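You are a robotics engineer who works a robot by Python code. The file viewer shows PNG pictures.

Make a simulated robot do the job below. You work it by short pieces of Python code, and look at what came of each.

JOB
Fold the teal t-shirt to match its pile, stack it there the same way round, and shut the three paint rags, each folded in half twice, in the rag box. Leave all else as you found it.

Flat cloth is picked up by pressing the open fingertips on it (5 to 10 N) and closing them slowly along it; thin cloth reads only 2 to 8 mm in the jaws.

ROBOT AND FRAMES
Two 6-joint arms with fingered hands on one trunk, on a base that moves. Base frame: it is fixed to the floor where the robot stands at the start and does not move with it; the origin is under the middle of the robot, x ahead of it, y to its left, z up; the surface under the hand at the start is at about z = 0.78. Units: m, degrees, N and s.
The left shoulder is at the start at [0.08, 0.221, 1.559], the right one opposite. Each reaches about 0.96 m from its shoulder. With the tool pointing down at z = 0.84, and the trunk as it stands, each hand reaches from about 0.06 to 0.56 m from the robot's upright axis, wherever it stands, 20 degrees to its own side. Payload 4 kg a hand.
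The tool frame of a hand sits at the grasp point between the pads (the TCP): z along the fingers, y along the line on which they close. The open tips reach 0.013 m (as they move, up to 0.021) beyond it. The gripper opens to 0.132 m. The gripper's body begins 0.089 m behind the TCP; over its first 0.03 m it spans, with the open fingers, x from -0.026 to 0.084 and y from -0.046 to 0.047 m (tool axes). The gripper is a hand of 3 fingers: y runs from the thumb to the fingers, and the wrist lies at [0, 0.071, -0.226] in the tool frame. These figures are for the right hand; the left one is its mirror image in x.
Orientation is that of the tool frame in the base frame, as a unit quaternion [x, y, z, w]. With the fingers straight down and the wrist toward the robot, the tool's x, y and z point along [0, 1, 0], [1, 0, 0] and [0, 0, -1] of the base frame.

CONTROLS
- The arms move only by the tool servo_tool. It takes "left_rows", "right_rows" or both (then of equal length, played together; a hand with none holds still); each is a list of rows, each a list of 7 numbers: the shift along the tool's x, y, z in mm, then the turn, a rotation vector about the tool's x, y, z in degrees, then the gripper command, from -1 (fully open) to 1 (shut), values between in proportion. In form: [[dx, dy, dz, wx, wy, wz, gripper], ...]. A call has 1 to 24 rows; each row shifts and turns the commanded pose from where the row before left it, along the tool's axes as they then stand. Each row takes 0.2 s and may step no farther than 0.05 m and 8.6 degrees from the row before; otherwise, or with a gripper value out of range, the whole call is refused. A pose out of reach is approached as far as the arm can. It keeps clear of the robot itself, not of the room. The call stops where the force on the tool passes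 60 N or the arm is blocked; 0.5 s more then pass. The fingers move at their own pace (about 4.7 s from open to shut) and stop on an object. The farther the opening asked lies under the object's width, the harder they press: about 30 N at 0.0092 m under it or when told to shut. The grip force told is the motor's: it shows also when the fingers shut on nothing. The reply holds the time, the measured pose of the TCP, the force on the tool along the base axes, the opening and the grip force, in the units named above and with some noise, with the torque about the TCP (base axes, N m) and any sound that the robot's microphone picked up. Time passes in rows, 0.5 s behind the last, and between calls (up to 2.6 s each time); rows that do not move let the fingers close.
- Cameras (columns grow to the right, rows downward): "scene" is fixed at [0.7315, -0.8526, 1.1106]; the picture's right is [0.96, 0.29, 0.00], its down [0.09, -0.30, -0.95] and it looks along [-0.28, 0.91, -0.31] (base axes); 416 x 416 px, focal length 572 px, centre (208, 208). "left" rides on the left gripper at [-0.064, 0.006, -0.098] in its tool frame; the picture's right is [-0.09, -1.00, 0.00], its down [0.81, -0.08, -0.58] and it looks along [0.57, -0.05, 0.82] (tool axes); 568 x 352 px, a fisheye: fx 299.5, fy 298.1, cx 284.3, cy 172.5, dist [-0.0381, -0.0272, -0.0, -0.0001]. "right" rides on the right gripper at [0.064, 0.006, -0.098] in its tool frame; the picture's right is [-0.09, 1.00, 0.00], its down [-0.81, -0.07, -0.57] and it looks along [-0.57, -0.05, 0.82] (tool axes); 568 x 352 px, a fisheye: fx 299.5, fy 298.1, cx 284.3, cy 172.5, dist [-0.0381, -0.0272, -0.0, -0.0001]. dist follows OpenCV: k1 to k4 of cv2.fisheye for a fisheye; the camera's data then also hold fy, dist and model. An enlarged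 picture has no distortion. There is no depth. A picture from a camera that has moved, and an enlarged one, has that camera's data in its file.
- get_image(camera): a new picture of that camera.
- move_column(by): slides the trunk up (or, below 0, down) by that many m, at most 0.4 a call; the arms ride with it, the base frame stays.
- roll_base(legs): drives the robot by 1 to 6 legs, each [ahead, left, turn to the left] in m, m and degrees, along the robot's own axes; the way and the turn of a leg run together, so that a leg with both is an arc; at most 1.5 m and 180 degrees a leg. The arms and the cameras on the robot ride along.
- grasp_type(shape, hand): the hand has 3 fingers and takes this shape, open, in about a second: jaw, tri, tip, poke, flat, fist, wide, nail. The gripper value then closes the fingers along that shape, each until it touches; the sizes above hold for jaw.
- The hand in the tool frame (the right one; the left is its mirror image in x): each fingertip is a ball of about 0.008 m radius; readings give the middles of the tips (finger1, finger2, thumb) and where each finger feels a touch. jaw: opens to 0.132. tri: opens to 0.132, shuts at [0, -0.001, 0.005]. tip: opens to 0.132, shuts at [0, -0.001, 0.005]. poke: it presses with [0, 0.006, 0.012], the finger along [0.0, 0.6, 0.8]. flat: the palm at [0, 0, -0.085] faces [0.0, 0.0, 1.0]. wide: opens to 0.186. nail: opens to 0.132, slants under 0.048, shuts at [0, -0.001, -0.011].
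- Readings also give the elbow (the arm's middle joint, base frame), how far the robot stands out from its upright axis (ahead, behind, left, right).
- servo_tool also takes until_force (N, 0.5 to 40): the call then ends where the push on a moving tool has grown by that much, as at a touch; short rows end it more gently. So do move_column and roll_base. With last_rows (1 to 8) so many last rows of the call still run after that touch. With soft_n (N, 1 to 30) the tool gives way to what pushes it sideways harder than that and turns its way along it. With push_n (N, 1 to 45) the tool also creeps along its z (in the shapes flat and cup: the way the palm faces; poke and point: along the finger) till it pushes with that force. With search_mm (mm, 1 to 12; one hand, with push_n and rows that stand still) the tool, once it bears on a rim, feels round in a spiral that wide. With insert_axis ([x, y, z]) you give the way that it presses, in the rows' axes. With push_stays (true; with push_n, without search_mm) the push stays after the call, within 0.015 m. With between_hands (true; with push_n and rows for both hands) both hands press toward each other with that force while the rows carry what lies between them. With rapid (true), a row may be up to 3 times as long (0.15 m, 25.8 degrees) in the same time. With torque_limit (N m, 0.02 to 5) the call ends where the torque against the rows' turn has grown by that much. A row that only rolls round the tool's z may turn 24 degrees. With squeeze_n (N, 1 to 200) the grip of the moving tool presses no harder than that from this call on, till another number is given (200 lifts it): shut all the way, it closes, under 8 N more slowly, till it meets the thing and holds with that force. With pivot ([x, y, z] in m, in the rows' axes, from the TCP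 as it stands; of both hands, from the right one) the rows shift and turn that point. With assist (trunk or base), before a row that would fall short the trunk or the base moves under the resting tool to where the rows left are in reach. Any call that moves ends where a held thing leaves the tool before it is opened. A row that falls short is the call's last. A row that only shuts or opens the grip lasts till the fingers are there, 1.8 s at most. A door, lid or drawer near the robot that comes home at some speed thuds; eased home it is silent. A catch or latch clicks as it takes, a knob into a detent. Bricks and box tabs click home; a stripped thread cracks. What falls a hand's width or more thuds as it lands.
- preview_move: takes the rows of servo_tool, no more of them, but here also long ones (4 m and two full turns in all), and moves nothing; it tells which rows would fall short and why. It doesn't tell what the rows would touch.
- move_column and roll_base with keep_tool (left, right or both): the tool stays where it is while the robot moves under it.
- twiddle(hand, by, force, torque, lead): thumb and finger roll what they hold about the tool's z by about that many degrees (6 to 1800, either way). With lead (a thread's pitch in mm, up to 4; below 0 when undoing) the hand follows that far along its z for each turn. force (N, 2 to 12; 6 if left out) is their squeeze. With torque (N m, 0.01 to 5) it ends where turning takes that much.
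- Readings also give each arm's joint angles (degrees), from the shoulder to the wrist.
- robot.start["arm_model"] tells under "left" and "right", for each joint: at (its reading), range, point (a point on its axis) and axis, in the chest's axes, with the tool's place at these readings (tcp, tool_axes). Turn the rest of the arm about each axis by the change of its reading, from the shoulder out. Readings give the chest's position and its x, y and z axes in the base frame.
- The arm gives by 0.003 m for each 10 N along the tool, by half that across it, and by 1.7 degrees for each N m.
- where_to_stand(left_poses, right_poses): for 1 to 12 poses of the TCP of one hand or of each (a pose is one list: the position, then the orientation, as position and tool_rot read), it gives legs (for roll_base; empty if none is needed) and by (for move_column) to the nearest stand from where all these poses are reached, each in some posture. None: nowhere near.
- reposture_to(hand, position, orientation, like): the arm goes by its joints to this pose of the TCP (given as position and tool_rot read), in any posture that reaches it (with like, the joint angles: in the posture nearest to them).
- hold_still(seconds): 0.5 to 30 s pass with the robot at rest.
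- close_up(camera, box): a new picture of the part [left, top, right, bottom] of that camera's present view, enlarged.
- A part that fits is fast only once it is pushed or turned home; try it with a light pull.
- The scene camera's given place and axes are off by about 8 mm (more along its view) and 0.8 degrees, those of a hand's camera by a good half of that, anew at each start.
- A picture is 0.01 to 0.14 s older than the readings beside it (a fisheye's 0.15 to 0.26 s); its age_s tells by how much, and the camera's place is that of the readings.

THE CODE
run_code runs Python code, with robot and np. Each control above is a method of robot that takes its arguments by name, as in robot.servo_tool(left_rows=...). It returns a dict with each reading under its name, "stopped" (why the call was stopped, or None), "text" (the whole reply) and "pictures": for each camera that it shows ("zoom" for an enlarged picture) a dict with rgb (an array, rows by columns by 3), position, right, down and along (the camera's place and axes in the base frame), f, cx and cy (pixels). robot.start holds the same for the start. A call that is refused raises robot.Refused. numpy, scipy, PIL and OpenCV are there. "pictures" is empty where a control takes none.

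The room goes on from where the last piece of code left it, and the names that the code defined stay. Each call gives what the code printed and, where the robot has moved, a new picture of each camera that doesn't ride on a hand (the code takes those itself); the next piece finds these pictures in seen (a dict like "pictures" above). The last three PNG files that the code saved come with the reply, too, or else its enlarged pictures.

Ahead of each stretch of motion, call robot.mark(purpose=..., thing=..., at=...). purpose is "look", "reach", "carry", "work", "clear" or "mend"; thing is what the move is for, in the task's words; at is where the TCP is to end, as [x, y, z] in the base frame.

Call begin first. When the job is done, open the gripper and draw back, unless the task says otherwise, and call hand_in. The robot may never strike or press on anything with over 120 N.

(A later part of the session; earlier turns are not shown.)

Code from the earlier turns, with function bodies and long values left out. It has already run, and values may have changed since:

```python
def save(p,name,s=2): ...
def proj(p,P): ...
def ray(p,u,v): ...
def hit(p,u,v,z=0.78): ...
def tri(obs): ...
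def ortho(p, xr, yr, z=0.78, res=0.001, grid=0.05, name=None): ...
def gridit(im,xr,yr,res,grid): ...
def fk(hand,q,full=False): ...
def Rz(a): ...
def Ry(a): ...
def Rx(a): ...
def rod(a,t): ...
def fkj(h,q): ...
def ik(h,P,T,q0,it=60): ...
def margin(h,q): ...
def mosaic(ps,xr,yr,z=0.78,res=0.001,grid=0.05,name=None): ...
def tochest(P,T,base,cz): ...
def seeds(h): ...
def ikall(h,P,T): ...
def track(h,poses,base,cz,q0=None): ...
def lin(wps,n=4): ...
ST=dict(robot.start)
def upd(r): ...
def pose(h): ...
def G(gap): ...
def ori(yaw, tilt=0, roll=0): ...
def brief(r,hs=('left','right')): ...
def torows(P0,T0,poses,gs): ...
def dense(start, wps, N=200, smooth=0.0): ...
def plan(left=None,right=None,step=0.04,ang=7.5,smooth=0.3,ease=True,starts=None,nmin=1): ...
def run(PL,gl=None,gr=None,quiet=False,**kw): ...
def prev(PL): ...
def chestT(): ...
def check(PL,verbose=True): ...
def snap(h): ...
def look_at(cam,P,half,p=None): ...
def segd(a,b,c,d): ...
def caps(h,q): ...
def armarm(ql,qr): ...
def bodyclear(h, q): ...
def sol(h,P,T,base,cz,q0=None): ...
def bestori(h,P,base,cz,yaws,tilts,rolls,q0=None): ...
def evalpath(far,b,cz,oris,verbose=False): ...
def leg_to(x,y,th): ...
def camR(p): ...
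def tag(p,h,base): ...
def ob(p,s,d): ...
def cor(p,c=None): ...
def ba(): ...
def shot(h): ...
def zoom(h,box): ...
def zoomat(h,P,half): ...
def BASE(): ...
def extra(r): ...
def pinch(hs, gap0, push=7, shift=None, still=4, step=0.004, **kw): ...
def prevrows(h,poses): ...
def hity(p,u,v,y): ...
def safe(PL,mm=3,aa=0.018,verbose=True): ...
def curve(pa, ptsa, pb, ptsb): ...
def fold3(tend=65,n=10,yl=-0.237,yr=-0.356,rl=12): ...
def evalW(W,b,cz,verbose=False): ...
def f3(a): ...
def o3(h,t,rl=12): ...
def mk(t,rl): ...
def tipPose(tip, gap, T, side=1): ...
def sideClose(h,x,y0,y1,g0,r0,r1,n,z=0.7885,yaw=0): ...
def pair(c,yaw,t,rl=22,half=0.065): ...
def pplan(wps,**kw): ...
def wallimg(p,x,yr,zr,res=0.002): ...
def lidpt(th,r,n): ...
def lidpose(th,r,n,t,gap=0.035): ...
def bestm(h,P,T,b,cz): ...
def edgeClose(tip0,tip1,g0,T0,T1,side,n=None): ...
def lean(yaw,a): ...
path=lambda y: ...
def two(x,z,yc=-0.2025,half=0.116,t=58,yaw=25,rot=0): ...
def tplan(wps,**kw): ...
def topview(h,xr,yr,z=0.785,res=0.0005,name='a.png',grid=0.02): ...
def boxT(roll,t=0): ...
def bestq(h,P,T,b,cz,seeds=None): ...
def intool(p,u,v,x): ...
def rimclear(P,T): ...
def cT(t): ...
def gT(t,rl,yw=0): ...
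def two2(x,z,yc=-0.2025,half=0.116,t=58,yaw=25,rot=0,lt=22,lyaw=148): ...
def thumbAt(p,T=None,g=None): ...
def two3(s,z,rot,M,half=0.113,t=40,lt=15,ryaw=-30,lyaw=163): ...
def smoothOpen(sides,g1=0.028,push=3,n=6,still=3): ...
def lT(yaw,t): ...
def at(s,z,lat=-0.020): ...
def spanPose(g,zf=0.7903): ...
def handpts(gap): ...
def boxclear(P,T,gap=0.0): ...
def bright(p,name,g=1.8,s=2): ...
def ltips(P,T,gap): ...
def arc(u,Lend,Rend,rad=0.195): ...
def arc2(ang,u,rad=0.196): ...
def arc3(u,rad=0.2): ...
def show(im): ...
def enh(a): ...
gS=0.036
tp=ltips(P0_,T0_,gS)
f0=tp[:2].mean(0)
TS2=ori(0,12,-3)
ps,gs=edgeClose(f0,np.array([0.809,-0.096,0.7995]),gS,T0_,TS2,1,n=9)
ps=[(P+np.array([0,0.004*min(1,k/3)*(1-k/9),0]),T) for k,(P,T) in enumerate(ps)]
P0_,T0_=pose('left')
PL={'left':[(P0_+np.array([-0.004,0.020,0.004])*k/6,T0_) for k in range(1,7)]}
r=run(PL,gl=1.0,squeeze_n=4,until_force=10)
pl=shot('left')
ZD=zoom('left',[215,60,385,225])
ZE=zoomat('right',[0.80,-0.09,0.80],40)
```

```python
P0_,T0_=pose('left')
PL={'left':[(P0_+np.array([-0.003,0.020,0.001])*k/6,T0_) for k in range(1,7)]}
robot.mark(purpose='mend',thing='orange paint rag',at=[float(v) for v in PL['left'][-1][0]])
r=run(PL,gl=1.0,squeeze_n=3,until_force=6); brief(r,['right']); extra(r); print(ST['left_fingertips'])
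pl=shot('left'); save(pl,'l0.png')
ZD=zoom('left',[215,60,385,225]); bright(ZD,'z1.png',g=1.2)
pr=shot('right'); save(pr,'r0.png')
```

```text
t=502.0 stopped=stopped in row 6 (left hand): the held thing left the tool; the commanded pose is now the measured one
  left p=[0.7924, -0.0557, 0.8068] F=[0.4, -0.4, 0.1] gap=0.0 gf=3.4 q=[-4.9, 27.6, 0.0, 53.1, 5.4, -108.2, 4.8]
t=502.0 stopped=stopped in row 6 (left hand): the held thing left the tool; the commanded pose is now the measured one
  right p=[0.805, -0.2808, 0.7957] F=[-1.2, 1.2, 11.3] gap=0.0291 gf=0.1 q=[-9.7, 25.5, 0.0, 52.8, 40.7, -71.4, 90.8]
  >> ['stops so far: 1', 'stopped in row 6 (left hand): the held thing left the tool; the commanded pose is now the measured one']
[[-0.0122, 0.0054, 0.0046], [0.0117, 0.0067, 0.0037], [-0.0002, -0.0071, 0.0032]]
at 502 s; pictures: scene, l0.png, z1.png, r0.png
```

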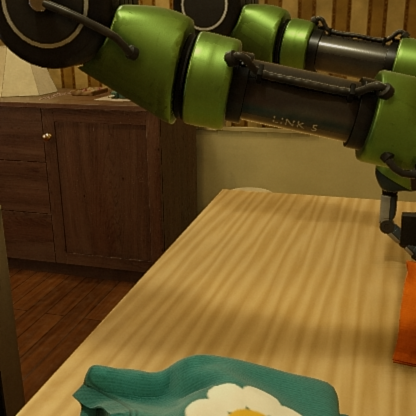

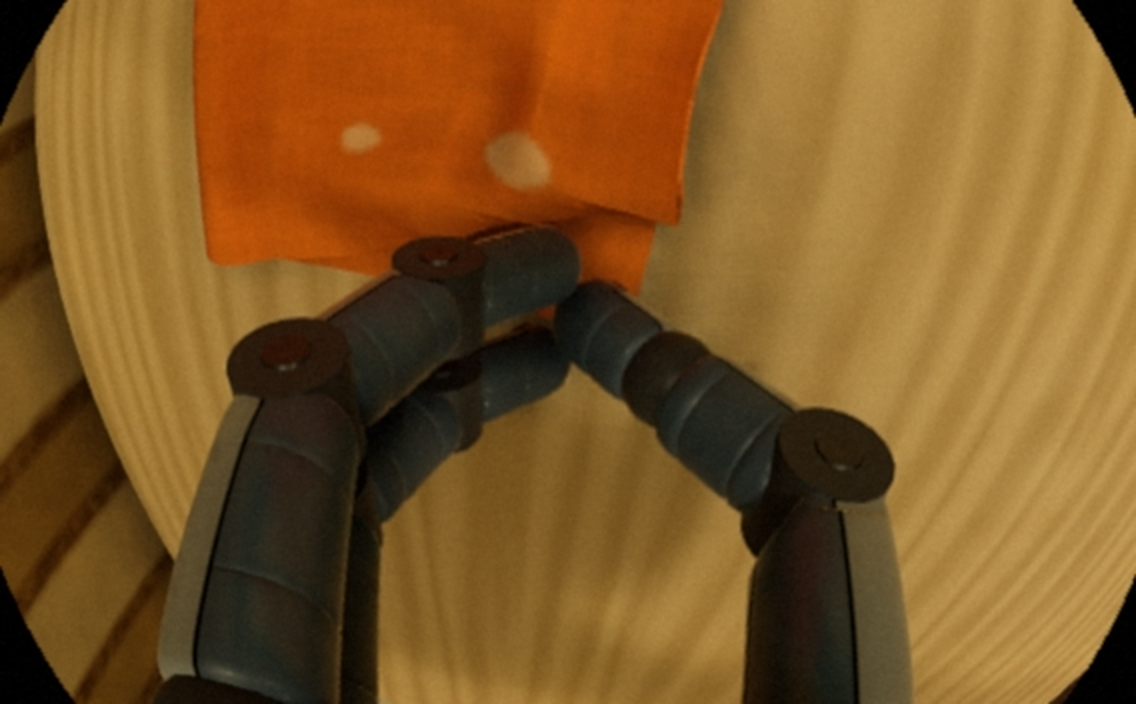

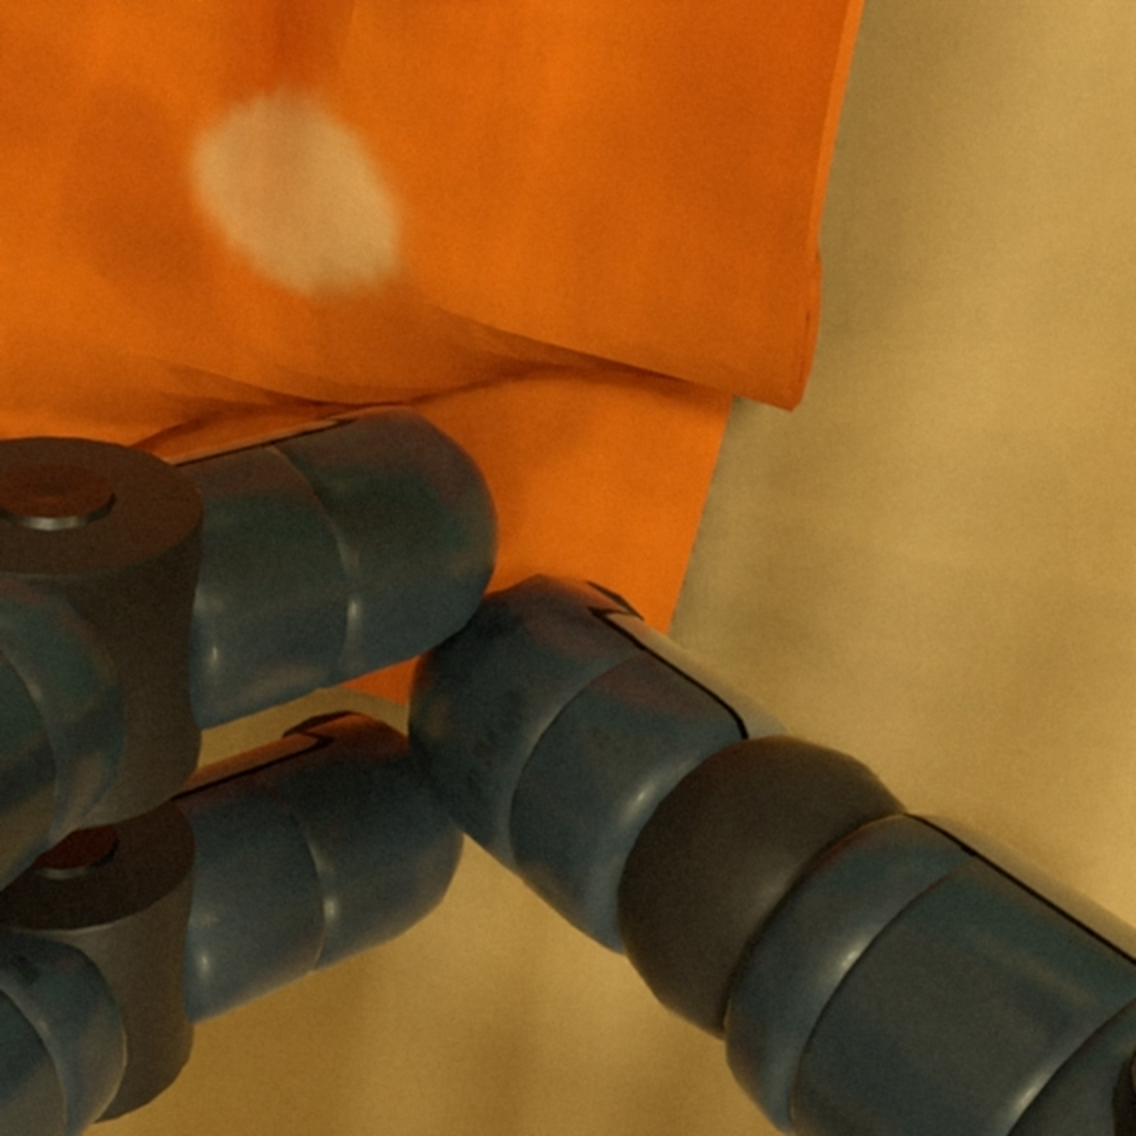

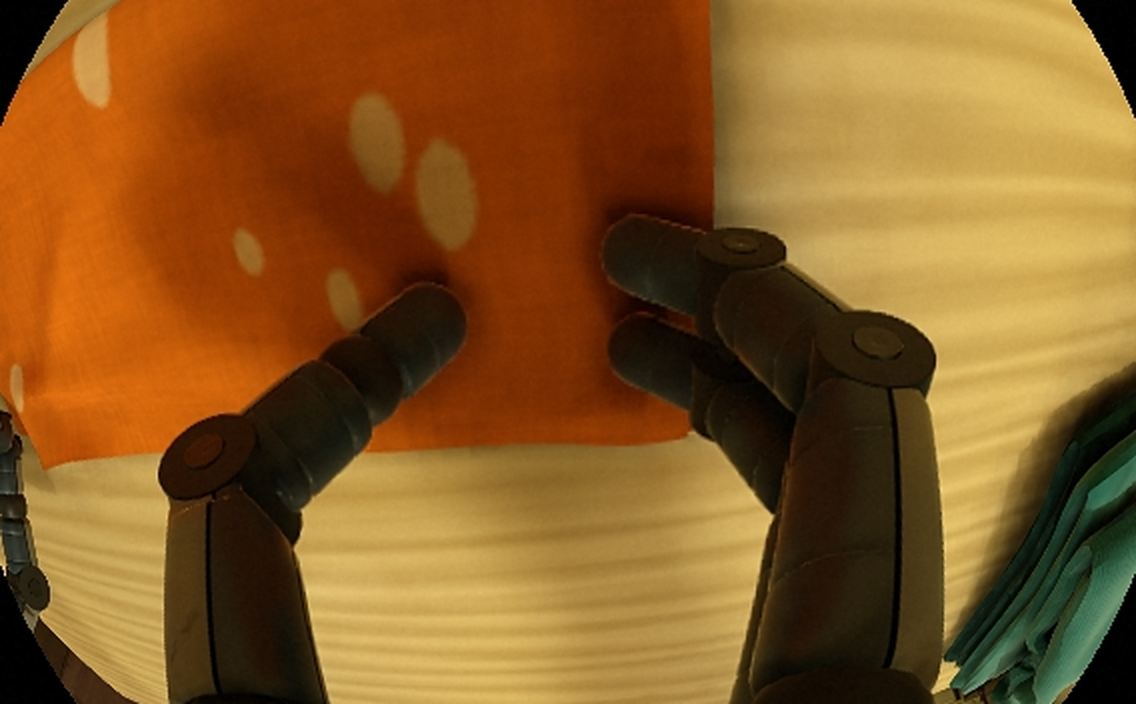

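```python
ZE=zoom('right',[0,150,110,290]); bright(ZE,'z2.png',g=1.3)
S3=zoom('scene',[376,235,416,315]); save(S3,'z3.png')
ZF=zoom('left',[230,0,400,140]); bright(ZF,'z1.png',g=1.2)
```

```text
at 502 s; pictures: z2.png, z3.png, z1.png
```

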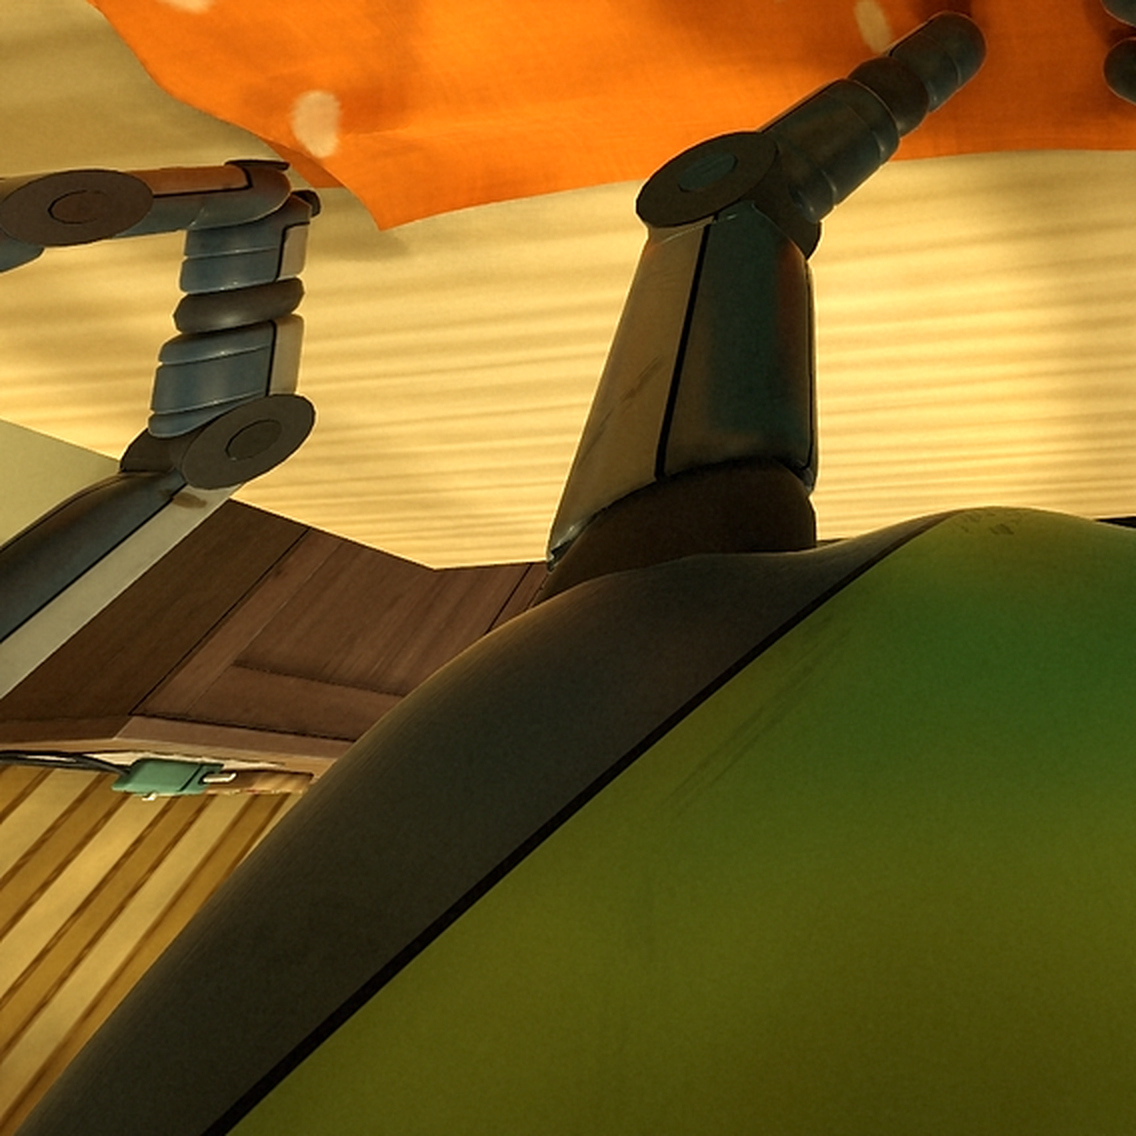

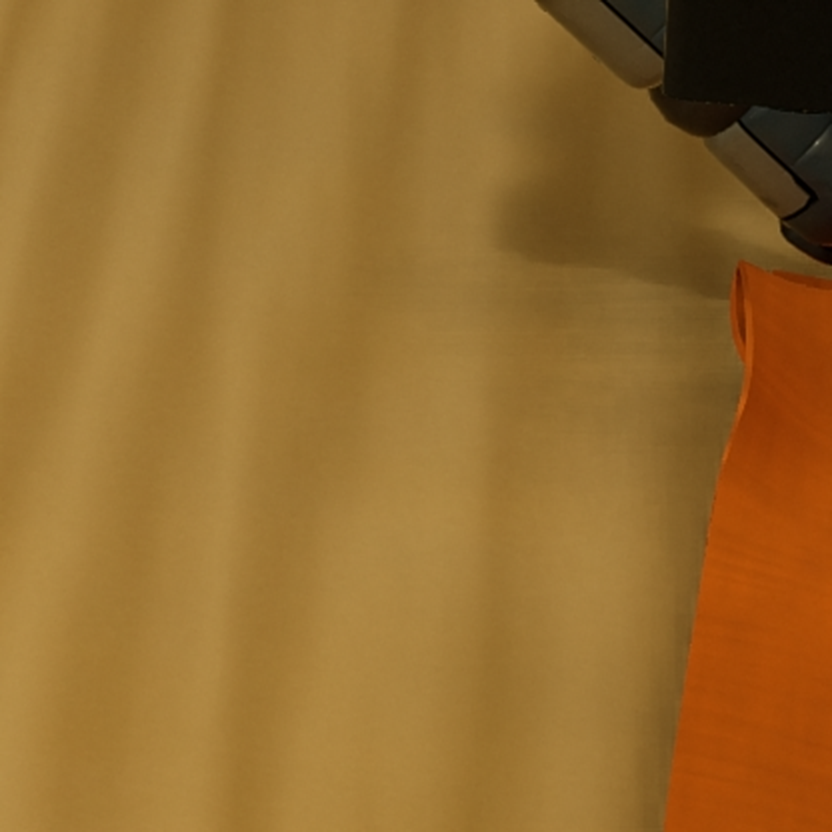

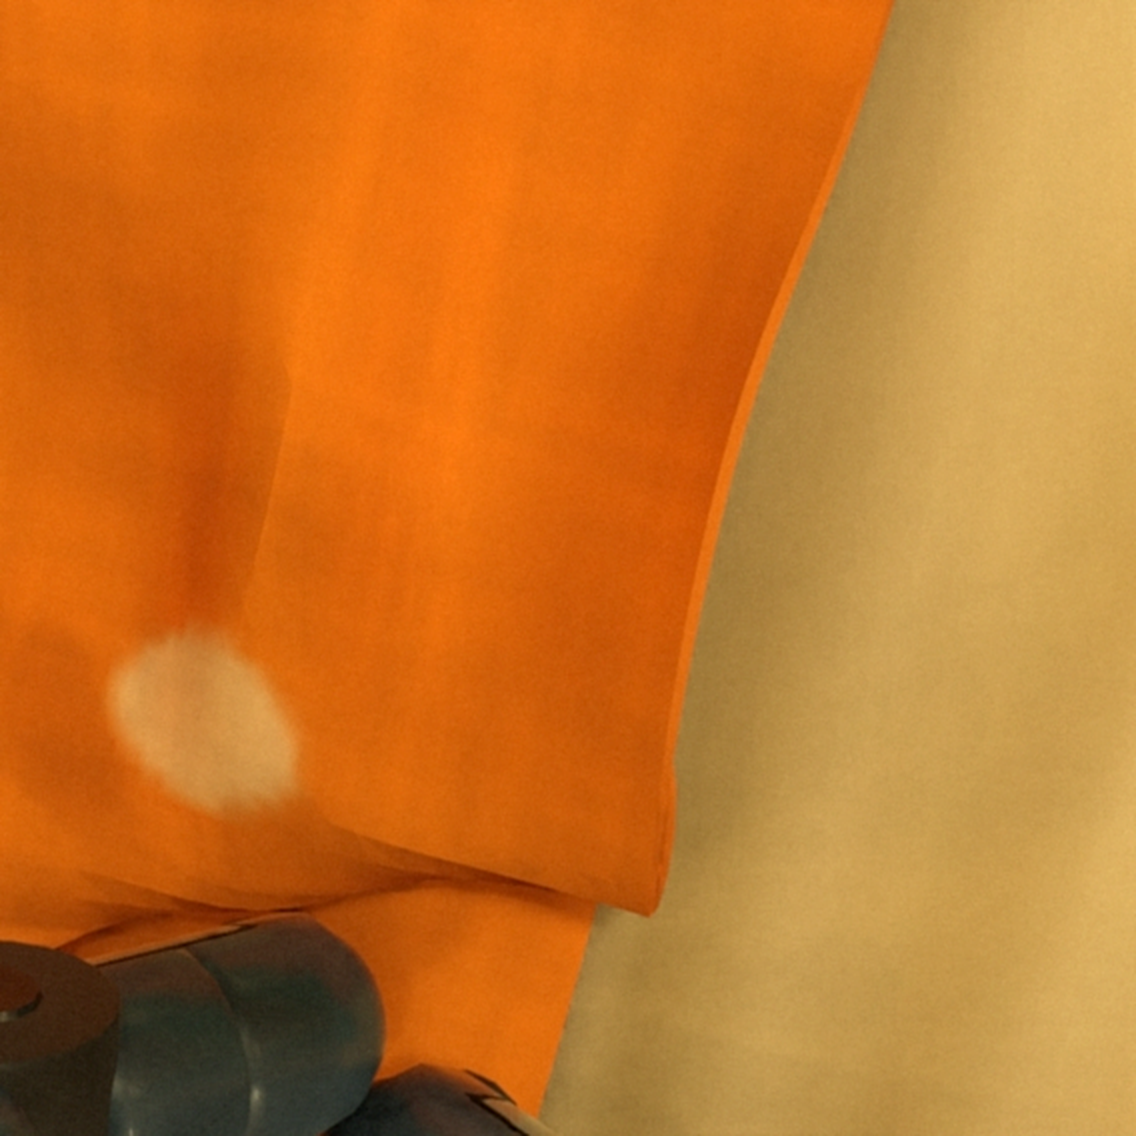

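```python
print(tri([(ZF,652/2,915/2),(ZE,381/2,230/2),(S3,742/2,262/2)]))
hemE=[(u/2,v/2) for u,v in [(381,230),(440,212),(500,198),(570,188),(640,180)]]
hemS=[(u/2,v/2) for u,v in [(742,262),(750,300),(750,350),(745,400),(728,450),(715,500),(705,560),(695,640),(680,740)]]
pts=[(u/2,v/2) for u,v in [(675,760),(695,620),(725,470),(770,330),(830,180),(893,5)]]
print('with right'); curve(ZF,pts,ZE,hemE)
print('with scene'); curve(ZF,pts,S3,hemS)
print('spot',tri([(ZF,203/2,720/2),(ZE,317/2,122/2)]))
```

```text
(array([ 0.776 , -0.0772,  0.7973]), [0.0011037970111486377, 0.002040324664771343, 0.0017986597895704834])
with right
[ 0.7775 -0.0876  0.8013] 0.0001
[ 0.7781 -0.0955  0.7996] 0.0001
[ 0.7781 -0.1036  0.7971] 0.0
[ 0.7771 -0.1108  0.7942] 0.0
[ 0.7757 -0.1183  0.7919] 0.0001
[ 0.7743 -0.1266  0.7898] 0.0001
with scene
[ 0.7766 -0.0771  0.7593] 0.0
[ 0.7779 -0.0945  0.7934] 0.0
[ 0.7778 -0.1026  0.7869] 0.0001
[ 0.777  -0.1107  0.7892] 0.0
[ 0.7761 -0.1177  0.8076] 0.0
[ 0.7738 -0.1276  0.781 ] 0.0
spot (array([ 0.8095, -0.083 ,  0.7917]), [0.0007121247358989307, 0.0007121247358988753])
at 502 s; pictures: none, as the robot has not moved
```

```python
pl=shot('left'); pr=shot('right')
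save(pl,'a.png'); save(pr,'b.png')
```

```text
at 502 s; pictures: a.png, b.png
```

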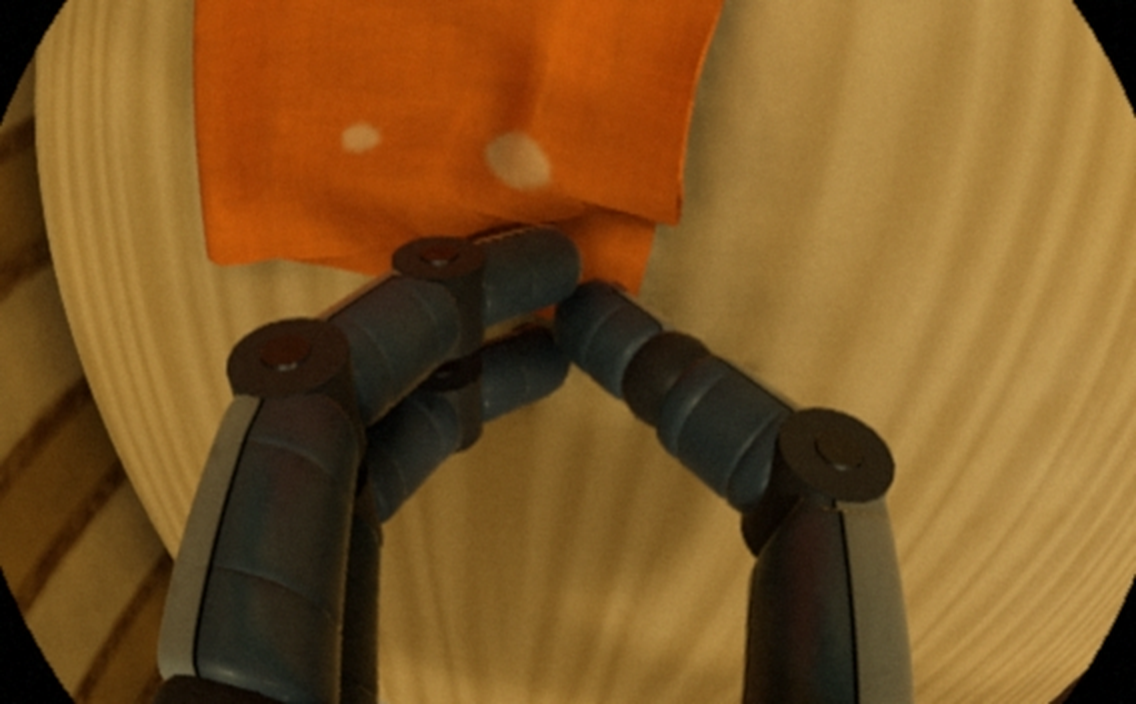

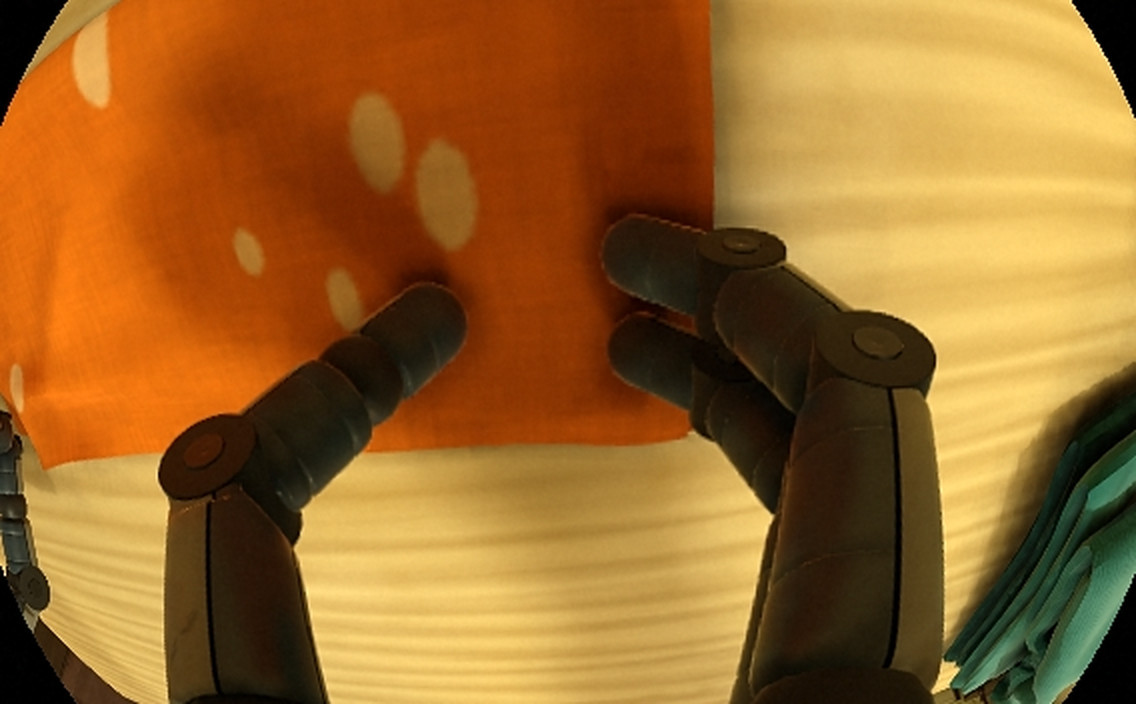

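```python
print(BASE(), ST['left_joint angles'], ST['right_joint angles'])
topview('right',(0.74,0.94),(-0.36,-0.02),z=0.788,name='a.png')
```

```text
(np.float64(0.1987), np.float64(-0.2166), 0.2) [-4.9, 27.6, 0.0, 53.1, 5.4, -108.2, 4.8] [-9.7, 25.5, 0.0, 52.8, 40.7, -71.4, 90.8]
at 502 s; pictures: a.png
```

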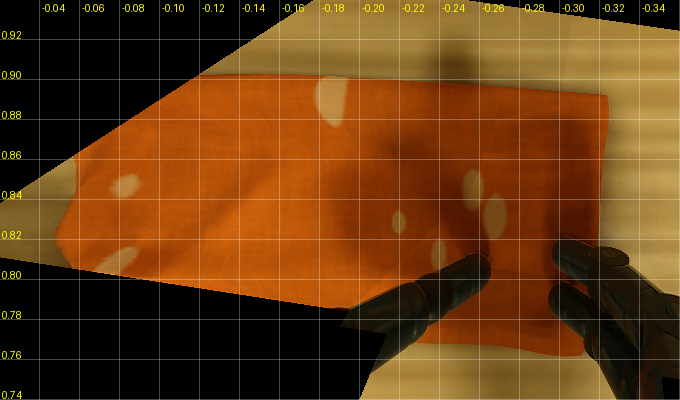

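```python
cz=chestT()[0][2]; print(cz)
Tp=ori(-92.5,0)
for b in [BASE(),(0.24,-0.22,0),(0.28,-0.22,0),(0.28,-0.28,0)]:
    print(b,[bestq('right',[0.833,-0.184,z],Tp,b,cz)[:1] for z in (0.79,0.96)])
    for yw,t,P in [(-35,60,(0.74,-0.08,0.88)),(-20,60,(0.72,-0.10,0.88)),(-50,50,(0.76,-0.06,0.88)),(-35,45,(0.74,-0.08,0.88))]:
        for sp in (90,45,0):
            T=Rz(yw)@ori(sp,t)
            print('    ',yw,t,sp,bestq('left',P,T,b,cz)[:1])
```

```text
1.4507
(np.float64(0.1987), np.float64(-0.2166), 0.2) [[], [(30, (np.int64(-18), np.int64(34), np.int64(0), np.int64(67), np.int64(37), np.int64(-85), np.int64(113)))]]
     -35 60 90 [(25, (np.int64(14), np.int64(-2), np.int64(0), np.int64(85), np.int64(67), np.int64(-90), np.int64(12)))]
     -35 60 45 [(25, (np.int64(8), np.int64(-3), np.int64(0), np.int64(93), np.int64(39), np.int64(-90), np.int64(-13)))]
     -35 60 0 [(38, (np.int64(1), np.int64(-7), np.int64(0), np.int64(100), np.int64(12), np.int64(-77), np.int64(-37)))]
     -20 60 90 [(47, (np.int64(5), np.int64(-13), np.int64(0), np.int64(95), np.int64(69), np.int64(-68), np.int64(21)))]
     -20 60 45 [(40, (np.int64(0), np.int64(-12), np.int64(0), np.int64(101), np.int64(37), np.int64(-75), np.int64(5)))]
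     -20 60 0 [(42, (np.int64(-10), np.int64(-12), np.int64(0), np.int64(105), np.int64(4), np.int64(-73), np.int64(-11)))]
     -50 50 90 [(8, (np.int64(15), np.int64(10), np.int64(0), np.int64(75), np.int64(57), np.int64(-107), np.int64(13)))]
     -50 50 45 [(9, (np.int64(10), np.int64(9), np.int64(0), np.int64(83), np.int64(30), np.int64(-106), np.int64(-22)))]
     -50 50 0 [(24, (np.int64(4), np.int64(4), np.int64(0), np.int64(93), np.int64(8), np.int64(-91), np.int64(-54)))]
     -35 45 90 [(21, (np.int64(9), np.int64(0), np.int64(0), np.int64(90), np.int64(57), np.int64(-94), np.int64(30)))]
     -35 45 45 [(13, (np.int64(4), np.int64(2), np.int64(0), np.int64(94), np.int64(30), np.int64(-102), np.int64(0)))]
     -35 45 0 [(21, (np.int64(-4), np.int64(-1), np.int64(0), np.int64(99), np.int64(3), np.int64(-94), np.int64(-31)))]
(0.24, -0.22, 0) [[(25, (np.int64(-20), np.int64(32), np.int64(0), np.int64(41), np.int64(42), np.int64(-63), np.int64(96)))], [(27, (np.int64(-20), np.int64(27), np.int64(0), np.int64(77), np.int64(37), np.int64(-88), np.int64(116)))]]
     -35 60 90 [(23, (np.int64(16), np.int64(-9), np.int64(0), np.int64(91), np.int64(67), np.int64(-92), np.int64(12)))]
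     -35 60 45 [(24, (np.int64(10), np.int64(-9), np.int64(0), np.int64(99), np.int64(39), np.int64(-91), np.int64(-15)))]
     -35 60 0 [(38, (np.int64(2), np.int64(-14), np.int64(0), np.int64(106), np.int64(12), np.int64(-77), np.int64(-38)))]
     -20 60 90 [(46, (np.int64(7), np.int64(-19), np.int64(0), np.int64(100), np.int64(69), np.int64(-69), np.int64(19)))]
     -20 60 45 [(40, (np.int64(1), np.int64(-18), np.int64(0), np.int64(107), np.int64(37), np.int64(-75), np.int64(4)))]
     -20 60 0 [(37, (np.int64(-11), np.int64(-19), np.int64(0), np.int64(110), np.int64(3), np.int64(-72), np.int64(-10)))]
     -50 50 90 [(5, (np.int64(17), np.int64(4), np.int64(0), np.int64(83), np.int64(57), np.int64(-110), np.int64(13)))]
     -50 50 45 [(7, (np.int64(11), np.int64(3), np.int64(0), np.int64(91), np.int64(30), np.int64(-108), np.int64(-23)))]
     -50 50 0 [(24, (np.int64(6), np.int64(-3), np.int64(0), np.int64(100), np.int64(8), np.int64(-91), np.int64(-55)))]
     -35 45 90 [(19, (np.int64(11), np.int64(-6), np.int64(0), np.int64(97), np.int64(57), np.int64(-96), np.int64(30)))]
     -35 45 45 [(12, (np.int64(5), np.int64(-5), np.int64(0), np.int64(101), np.int64(30), np.int64(-103), np.int64(-1)))]
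     -35 45 0 [(20, (np.int64(-3), np.int64(-7), np.int64(0), np.int64(106), np.int64(3), np.int64(-95), np.int64(-31)))]
(0.28, -0.22, 0) [[(40, (np.int64(-21), np.int64(23), np.int64(0), np.int64(56), np.int64(40), np.int64(-66), np.int64(101)))], [(26, (np.int64(-21), np.int64(21), np.int64(0), np.int64(87), np.int64(36), np.int64(-89), np.int64(120)))]]
     -35 60 90 [(21, (np.int64(18), np.int64(-14), np.int64(0), np.int64(96), np.int64(66), np.int64(-94), np.int64(10)))]
     -35 60 45 [(24, (np.int64(12), np.int64(-15), np.int64(0), np.int64(104), np.int64(39), np.int64(-91), np.int64(-16)))]
     -35 60 0 [(36, (np.int64(2), np.int64(-20), np.int64(0), np.int64(111), np.int64(12), np.int64(-75), np.int64(-39)))]
     -20 60 90 [(41, (np.int64(9), np.int64(-25), np.int64(0), np.int64(104), np.int64(70), np.int64(-70), np.int64(17)))]
     -20 60 45 [(36, (np.int64(1), np.int64(-24), np.int64(0), np.int64(111), np.int64(37), np.int64(-73), np.int64(3)))]
     -20 60 0 [(33, (np.int64(-12), np.int64(-25), np.int64(0), np.int64(114), np.int64(3), np.int64(-70), np.int64(-8)))]
     -50 50 90 [(4, (np.int64(19), np.int64(-2), np.int64(0), np.int64(90), np.int64(57), np.int64(-111), np.int64(13)))]
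     -50 50 45 [(6, (np.int64(13), np.int64(-3), np.int64(0), np.int64(98), np.int64(30), np.int64(-109), np.int64(-23)))]
     -50 50 0 [(23, (np.int64(6), np.int64(-9), np.int64(0), np.int64(106), np.int64(8), np.int64(-92), np.int64(-56)))]
     -35 45 90 [(18, (np.int64(13), np.int64(-12), np.int64(0), np.int64(102), np.int64(57), np.int64(-97), np.int64(29)))]
     -35 45 45 [(12, (np.int64(6), np.int64(-11), np.int64(0), np.int64(107), np.int64(30), np.int64(-103), np.int64(-1)))]
     -35 45 0 [(21, (np.int64(-4), np.int64(-13), np.int64(0), np.int64(112), np.int64(3), np.int64(-94), np.int64(-31)))]
(0.28, -0.28, 0) [[(31, (np.int64(-27), np.int64(28), np.int64(0), np.int64(47), np.int64(40), np.int64(-60), np.int64(104)))], [(31, (np.int64(-27), np.int64(25), np.int64(0), np.int64(81), np.int64(34), np.int64(-84), np.int64(123)))]]
     -35 60 90 [(11, (np.int64(29), np.int64(-11), np.int64(0), np.int64(93), np.int64(64), np.int64(-104), np.int64(6)))]
     -35 60 45 [(16, (np.int64(23), np.int64(-13), np.int64(0), np.int64(102), np.int64(38), np.int64(-99), np.int64(-25)))]
     -35 60 0 [(36, (np.int64(16), np.int64(-18), np.int64(0), np.int64(110), np.int64(16), np.int64(-79), np.int64(-52)))]
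     -20 60 90 [(30, (np.int64(24), np.int64(-22), np.int64(0), np.int64(102), np.int64(68), np.int64(-85), np.int64(12)))]
     -20 60 45 [(32, (np.int64(16), np.int64(-23), np.int64(0), np.int64(110), np.int64(39), np.int64(-83), np.int64(-9)))]
     -20 60 0 [(32, (np.int64(3), np.int64(-26), np.int64(0), np.int64(115), np.int64(8), np.int64(-71), np.int64(-25)))]
     -50 50 90 []
     -50 50 45 [(1, (np.int64(21), np.int64(-1), np.int64(0), np.int64(95), np.int64(27), np.int64(-114), np.int64(-32)))]
     -50 50 0 [(22, (np.int64(17), np.int64(-7), np.int64(0), np.int64(104), np.int64(9), np.int64(-93), np.int64(-66)))]
     -35 45 90 [(9, (np.int64(24), np.int64(-9), np.int64(0), np.int64(100), np.int64(56), np.int64(-106), np.int64(23)))]
     -35 45 45 [(7, (np.int64(16), np.int64(-9), np.int64(0), np.int64(105), np.int64(29), np.int64(-108), np.int64(-11)))]
     -35 45 0 [(20, (np.int64(8), np.int64(-13), np.int64(0), np.int64(111), np.int64(3), np.int64(-95), np.int64(-43)))]
at 502 s; pictures: none, as the robot has not moved
```

```python
def camat(h,P,T):
    s=-1 if h=='left' else 1
    return dict(pos=np.array(P)+T@np.array([s*0.064,0.006,-0.098]),right=T@np.array([-0.09,s*1.0,0.0]),down=T@np.array([-s*0.81,-0.075,-0.575]),along=T@np.array([-s*0.57,-0.05,0.82]))
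def pix(c,Q):
    d=np.array(Q)-c['pos']; x,y,z=d@c['right'],d@c['down'],d@c['along']; th=np.arctan2(np.hypot(x,y),z); r=299*th*(1-0.038*th**2-0.027*th**4)
    return (int(284+r*x/np.hypot(x,y)),int(172+r*y/np.hypot(x,y)),round(float(np.linalg.norm(d)),3))
b=(0.275,-0.235,0)
for yw,t,P in [(-35,45,(0.74,-0.07,0.87)),(-35,55,(0.73,-0.07,0.86)),(-20,55,(0.72,-0.09,0.86)),(-30,60,(0.72,-0.08,0.85))]:
    T=Rz(yw)@ori(0,t); c=camat('left',P,T)
    print(yw,t,np.round(c['pos'],3),[pix(c,Q) for Q in [(0.78,-0.16,0.82),(0.78,-0.16,0.87),(0.79,-0.18,0.95),(0.89,-0.16,0.82),(0.78,-0.21,0.82)]],bestm('left',np.array(P),T,b,cz))
print([bestq('right',[0.833,-0.184,z],Tp,b,cz)[:1] for z in (0.79,0.96)])
print([bestq(h,*pose(h),b,cz)[:1] for h in ('left','right')])
```

```text
-35 45 [ 0.65  -0.085  0.944] [(252, 9, 0.194), (181, 14, 0.167), (40, 28, 0.169), (186, 71, 0.28), (231, -44, 0.219)] 22
-35 55 [ 0.63  -0.078  0.921] [(259, 17, 0.198), (184, 22, 0.178), (56, 30, 0.191), (206, 73, 0.29), (243, -36, 0.223)] 23
-20 55 [ 0.626 -0.124  0.921] [(269, 19, 0.188), (190, 23, 0.166), (52, 24, 0.176), (206, 47, 0.285), (261, -47, 0.203)] 21
-30 60 [ 0.617 -0.094  0.904] [(258, 26, 0.195), (180, 31, 0.179), (57, 35, 0.198), (212, 69, 0.293), (247, -33, 0.217)] 15
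[[(36, (np.int64(-23), np.int64(25), np.int64(0), np.int64(52), np.int64(40), np.int64(-64), np.int64(101)))], [(27, (np.int64(-23), np.int64(23), np.int64(0), np.int64(84), np.int64(36), np.int64(-88), np.int64(120)))]]
[[], [(41, (np.int64(-13), np.int64(12), np.int64(0), np.int64(72), np.int64(39), np.int64(-74), np.int64(98)))]]
at 502 s; pictures: none, as the robot has not moved
```

```python
b=(0.25,-0.225,0); sh=np.array([b[0]-BASE()[0],b[1]-BASE()[1],0])
for yw,t,P in [(-40,55,(0.70,-0.12,0.86)),(-45,55,(0.71,-0.11,0.86)),(-50,55,(0.72,-0.10,0.86)),(-45,50,(0.72,-0.11,0.87))]:
    T=Rz(yw)@ori(0,t); c=camat('left',P,T)
    print(yw,t,np.round(c['pos'],3),[pix(c,Q) for Q in [(0.78,-0.16,0.82),(0.78,-0.16,0.87),(0.79,-0.18,0.95),(0.89,-0.16,0.82),(0.78,-0.21,0.82)]],bestm('left',np.array(P),T,b,cz))
TLv=Rz(-50)@ori(0,55); PLv=np.array([0.72,-0.09,0.865])
Pl,Tl=pose('left'); Pr,Tr=pose('right')
Tp=ori(-92.5,0)
PL,sv=plan(left=[(Pl+[-0.01,0.015,0.04],Tl),(PLv-sh,TLv)],right=[(Pr+[0,0,0.03],Tr),(np.array([0.833,-0.184,0.83])-sh,Tp)])
print(len(sv),safe(PL))
```

```text
-40 55 [ 0.6   -0.12   0.921] [(257, 111, 0.21), (189, 125, 0.191), (68, 131, 0.201), (212, 144, 0.31), (238, 49, 0.225)] 27
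-45 55 [ 0.61  -0.101  0.921] [(259, 103, 0.206), (189, 117, 0.187), (66, 125, 0.198), (215, 148, 0.303), (237, 44, 0.226)] 31
-50 55 [ 0.622 -0.082  0.921] [(260, 94, 0.203), (189, 107, 0.184), (65, 118, 0.197), (218, 151, 0.297), (236, 39, 0.227)] 33
-45 50 [ 0.624 -0.105  0.938] [(266, 94, 0.203), (198, 110, 0.178), (65, 123, 0.182), (213, 144, 0.296), (240, 36, 0.222)] 27
left rows 11 min margin 0 bad [(1, np.float64(0.012)), (2, np.float64(0.002))] end q [  5. -12.   0. 104.  12. -84. -55.]
right rows 11 min margin 39 bad [] end q [-21.  27.   0.  56.  39. -70. 104.]
arm-arm min 0.067 at 10
NOT SAFE ['left hand would fall short: row 2 (row 2: joint 5 at its end (1 is at the shoulder); short by 0.011 m and 1.0 degrees; another posture of the arm reaches the last pose; with assist the robot looks for a place from which the rows are in reach)'] [0.125 0.123 0.125 0.125 0.113 0.101 0.09  0.081 0.074 0.068 0.067]
11 False
at 502 s; pictures: scene
```

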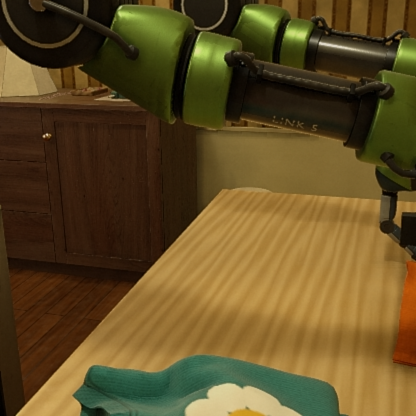

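```python
PL,sv=plan(left=[(Pl+[-0.012,0.012,0.035],Rz(-5)@ori(0,26)),(PLv-sh,TLv)],right=[(Pr+[0,0,0.03],Tr),(np.array([0.833,-0.184,0.834])-sh,Tp)])
if safe(PL):
    robot.mark(purpose='reach',thing='orange paint rag',at=[0.833,-0.184,0.80])
    N=len(sv)
    r=run(PL,gl=list(np.linspace(1,G(0.03),N)),gr=[G(0.028)]*3+list(np.linspace(G(0.028),G(0.04),N-3)),squeeze_n=200)
    if not r['stopped']:
        r=upd(robot.roll_base(legs=[leg_to(*b)])); brief(r); print(BASE())
        topview('right',(0.74,0.94),(-0.36,-0.02),z=0.788,name='a.png'); save(shot('left'),'b.png')
```

```text
left rows 11 min margin 7 bad [] end q [  5. -12.   0. 104.  12. -84. -55.]
right rows 11 min margin 37 bad [] end q [-21.  27.   0.  57.  39. -71. 104.]
arm-arm min 0.067 at 10
t=504.8 stopped=None
  left p=[0.6692, -0.0816, 0.8654] F=[0.5, -1.9, -0.2] gap=0.029 gf=0.1 q=[4.8, -12.5, 0.0, 105.1, 12.1, -83.9, -55.2]
  right p=[0.7803, -0.1763, 0.8284] F=[-0.2, -0.5, 0.2] gap=0.0398 gf=0.1 q=[-20.8, 25.9, 0.0, 57.8, 39.2, -70.1, 104.0]
t=506.8 stopped=None
  left p=[0.724, -0.0902, 0.8656] F=[0.7, -1.5, -0.1] gap=0.029 gf=0.0 q=[4.8, -12.4, 0.0, 105.0, 12.1, -84.0, -55.2]
  right p=[0.8343, -0.1855, 0.8293] F=[-0.3, -0.2, 0.4] gap=0.0398 gf=0.0 q=[-20.9, 25.8, 0.0, 58.0, 39.2, -70.2, 104.0]
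(np.float64(0.2527), np.float64(-0.2236), -0.3)
at 507 s; pictures: scene, a.png, b.png
```

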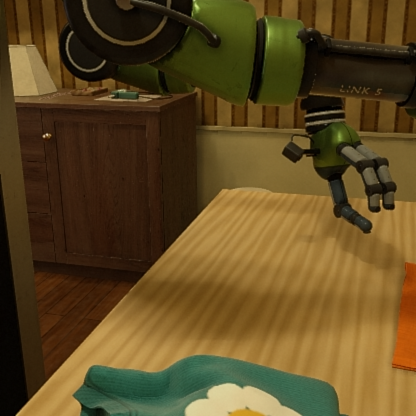

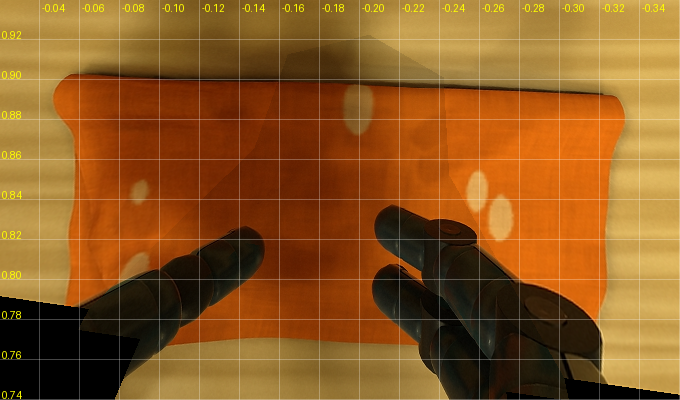

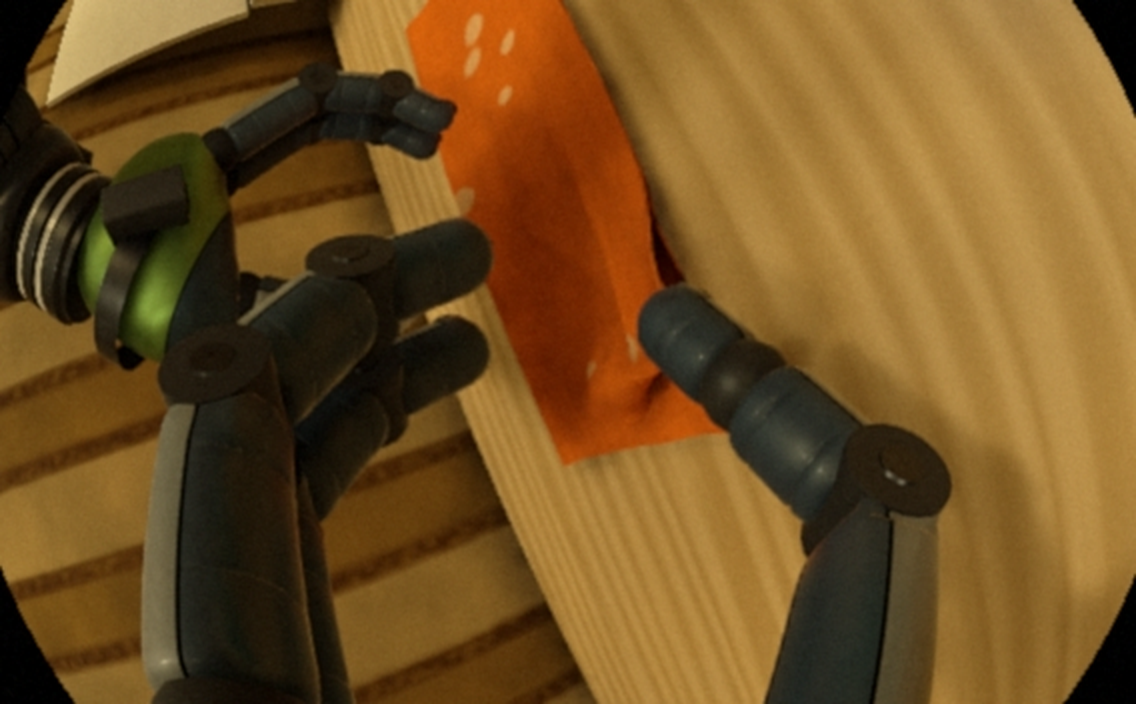

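```python
PL,sv=plan(right=[(np.array([0.834,-0.189,0.80]),ori(-92.5,0))],step=0.015)
r=run(PL)
r=pinch(('right',),0.04,step=0.006)
save(shot('right'),'a.png')
```

```text
t=507.7 stopped=None
  right p=[0.835, -0.189, 0.7994] F=[0.1, -0.4, 0.4] gap=0.0398 gf=0.0 q=[-20.8, 27.3, 0.0, 50.7, 40.1, -65.9, 100.1]
t=512.3 stopped=None
  right p=[0.8354, -0.1892, 0.7928] F=[-0.1, -1.9, 6.6] gap=0.0092 gf=30.1 q=[-20.7, 28.1, 0.0, 48.2, 40.6, -64.5, 98.8]
  >> ['stops so far: 1']
   right [[0.0122, 0.0073, 0.0022], [-0.0118, 0.0071, 0.0039], [-0.0008, -0.0062, -0.0001]]
at 512 s; pictures: scene, a.png
```

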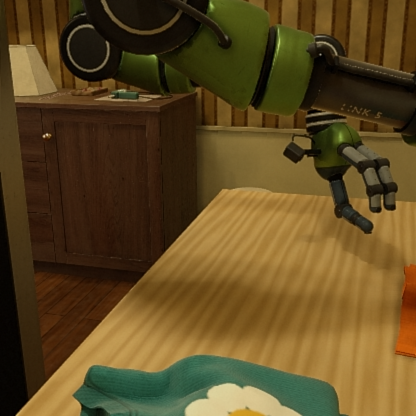

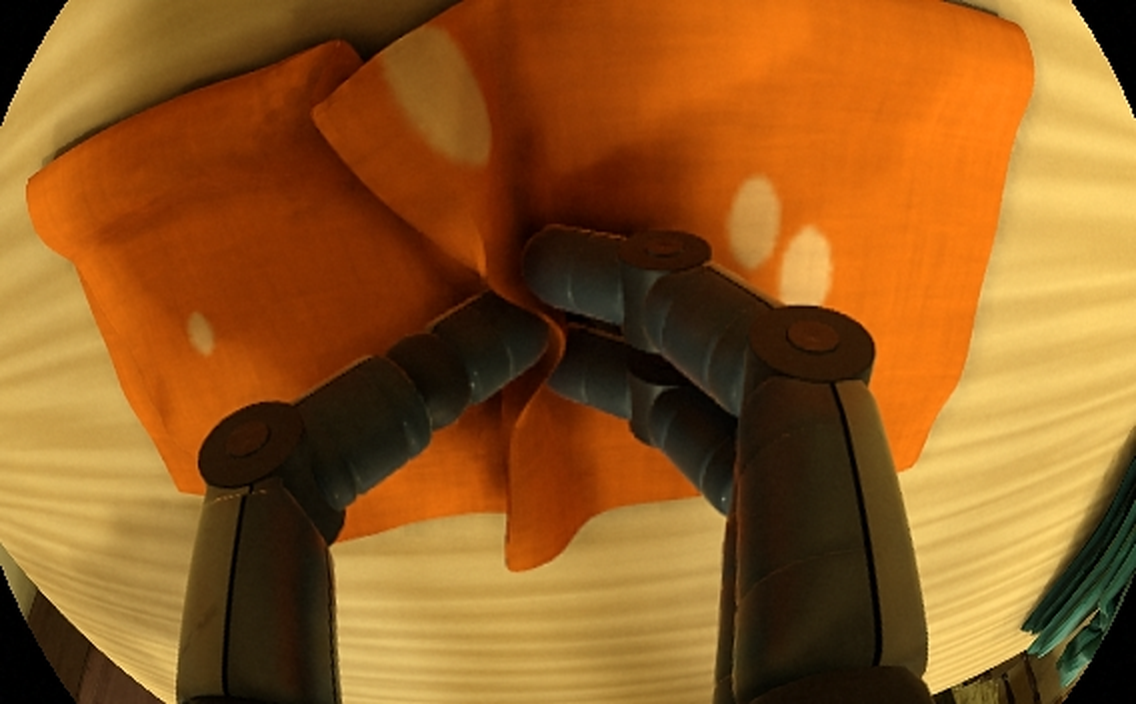

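```python
robot.mark(purpose='work',thing='orange paint rag (second fold)',at=[0.834,-0.189,0.96])
P,T=pose('right')
PL,sv=plan(right=[(np.array([0.834,-0.189,0.96]),T)],step=0.02)
r=run(PL)
save(shot('left'),'a.png'); save(shot('right'),'b.png'); z=zoom('left',[60,0,340,200]); save(z,'c.png')
```

```text
t=514.8 stopped=None
  right p=[0.834, -0.1904, 0.9572] F=[-0.2, -0.3, -0.1] gap=0.009 gf=29.8 q=[-20.7, 24.7, 0.0, 81.3, 36.0, -88.2, 117.7]
at 516 s; pictures: scene, a.png, b.png, c.png
```

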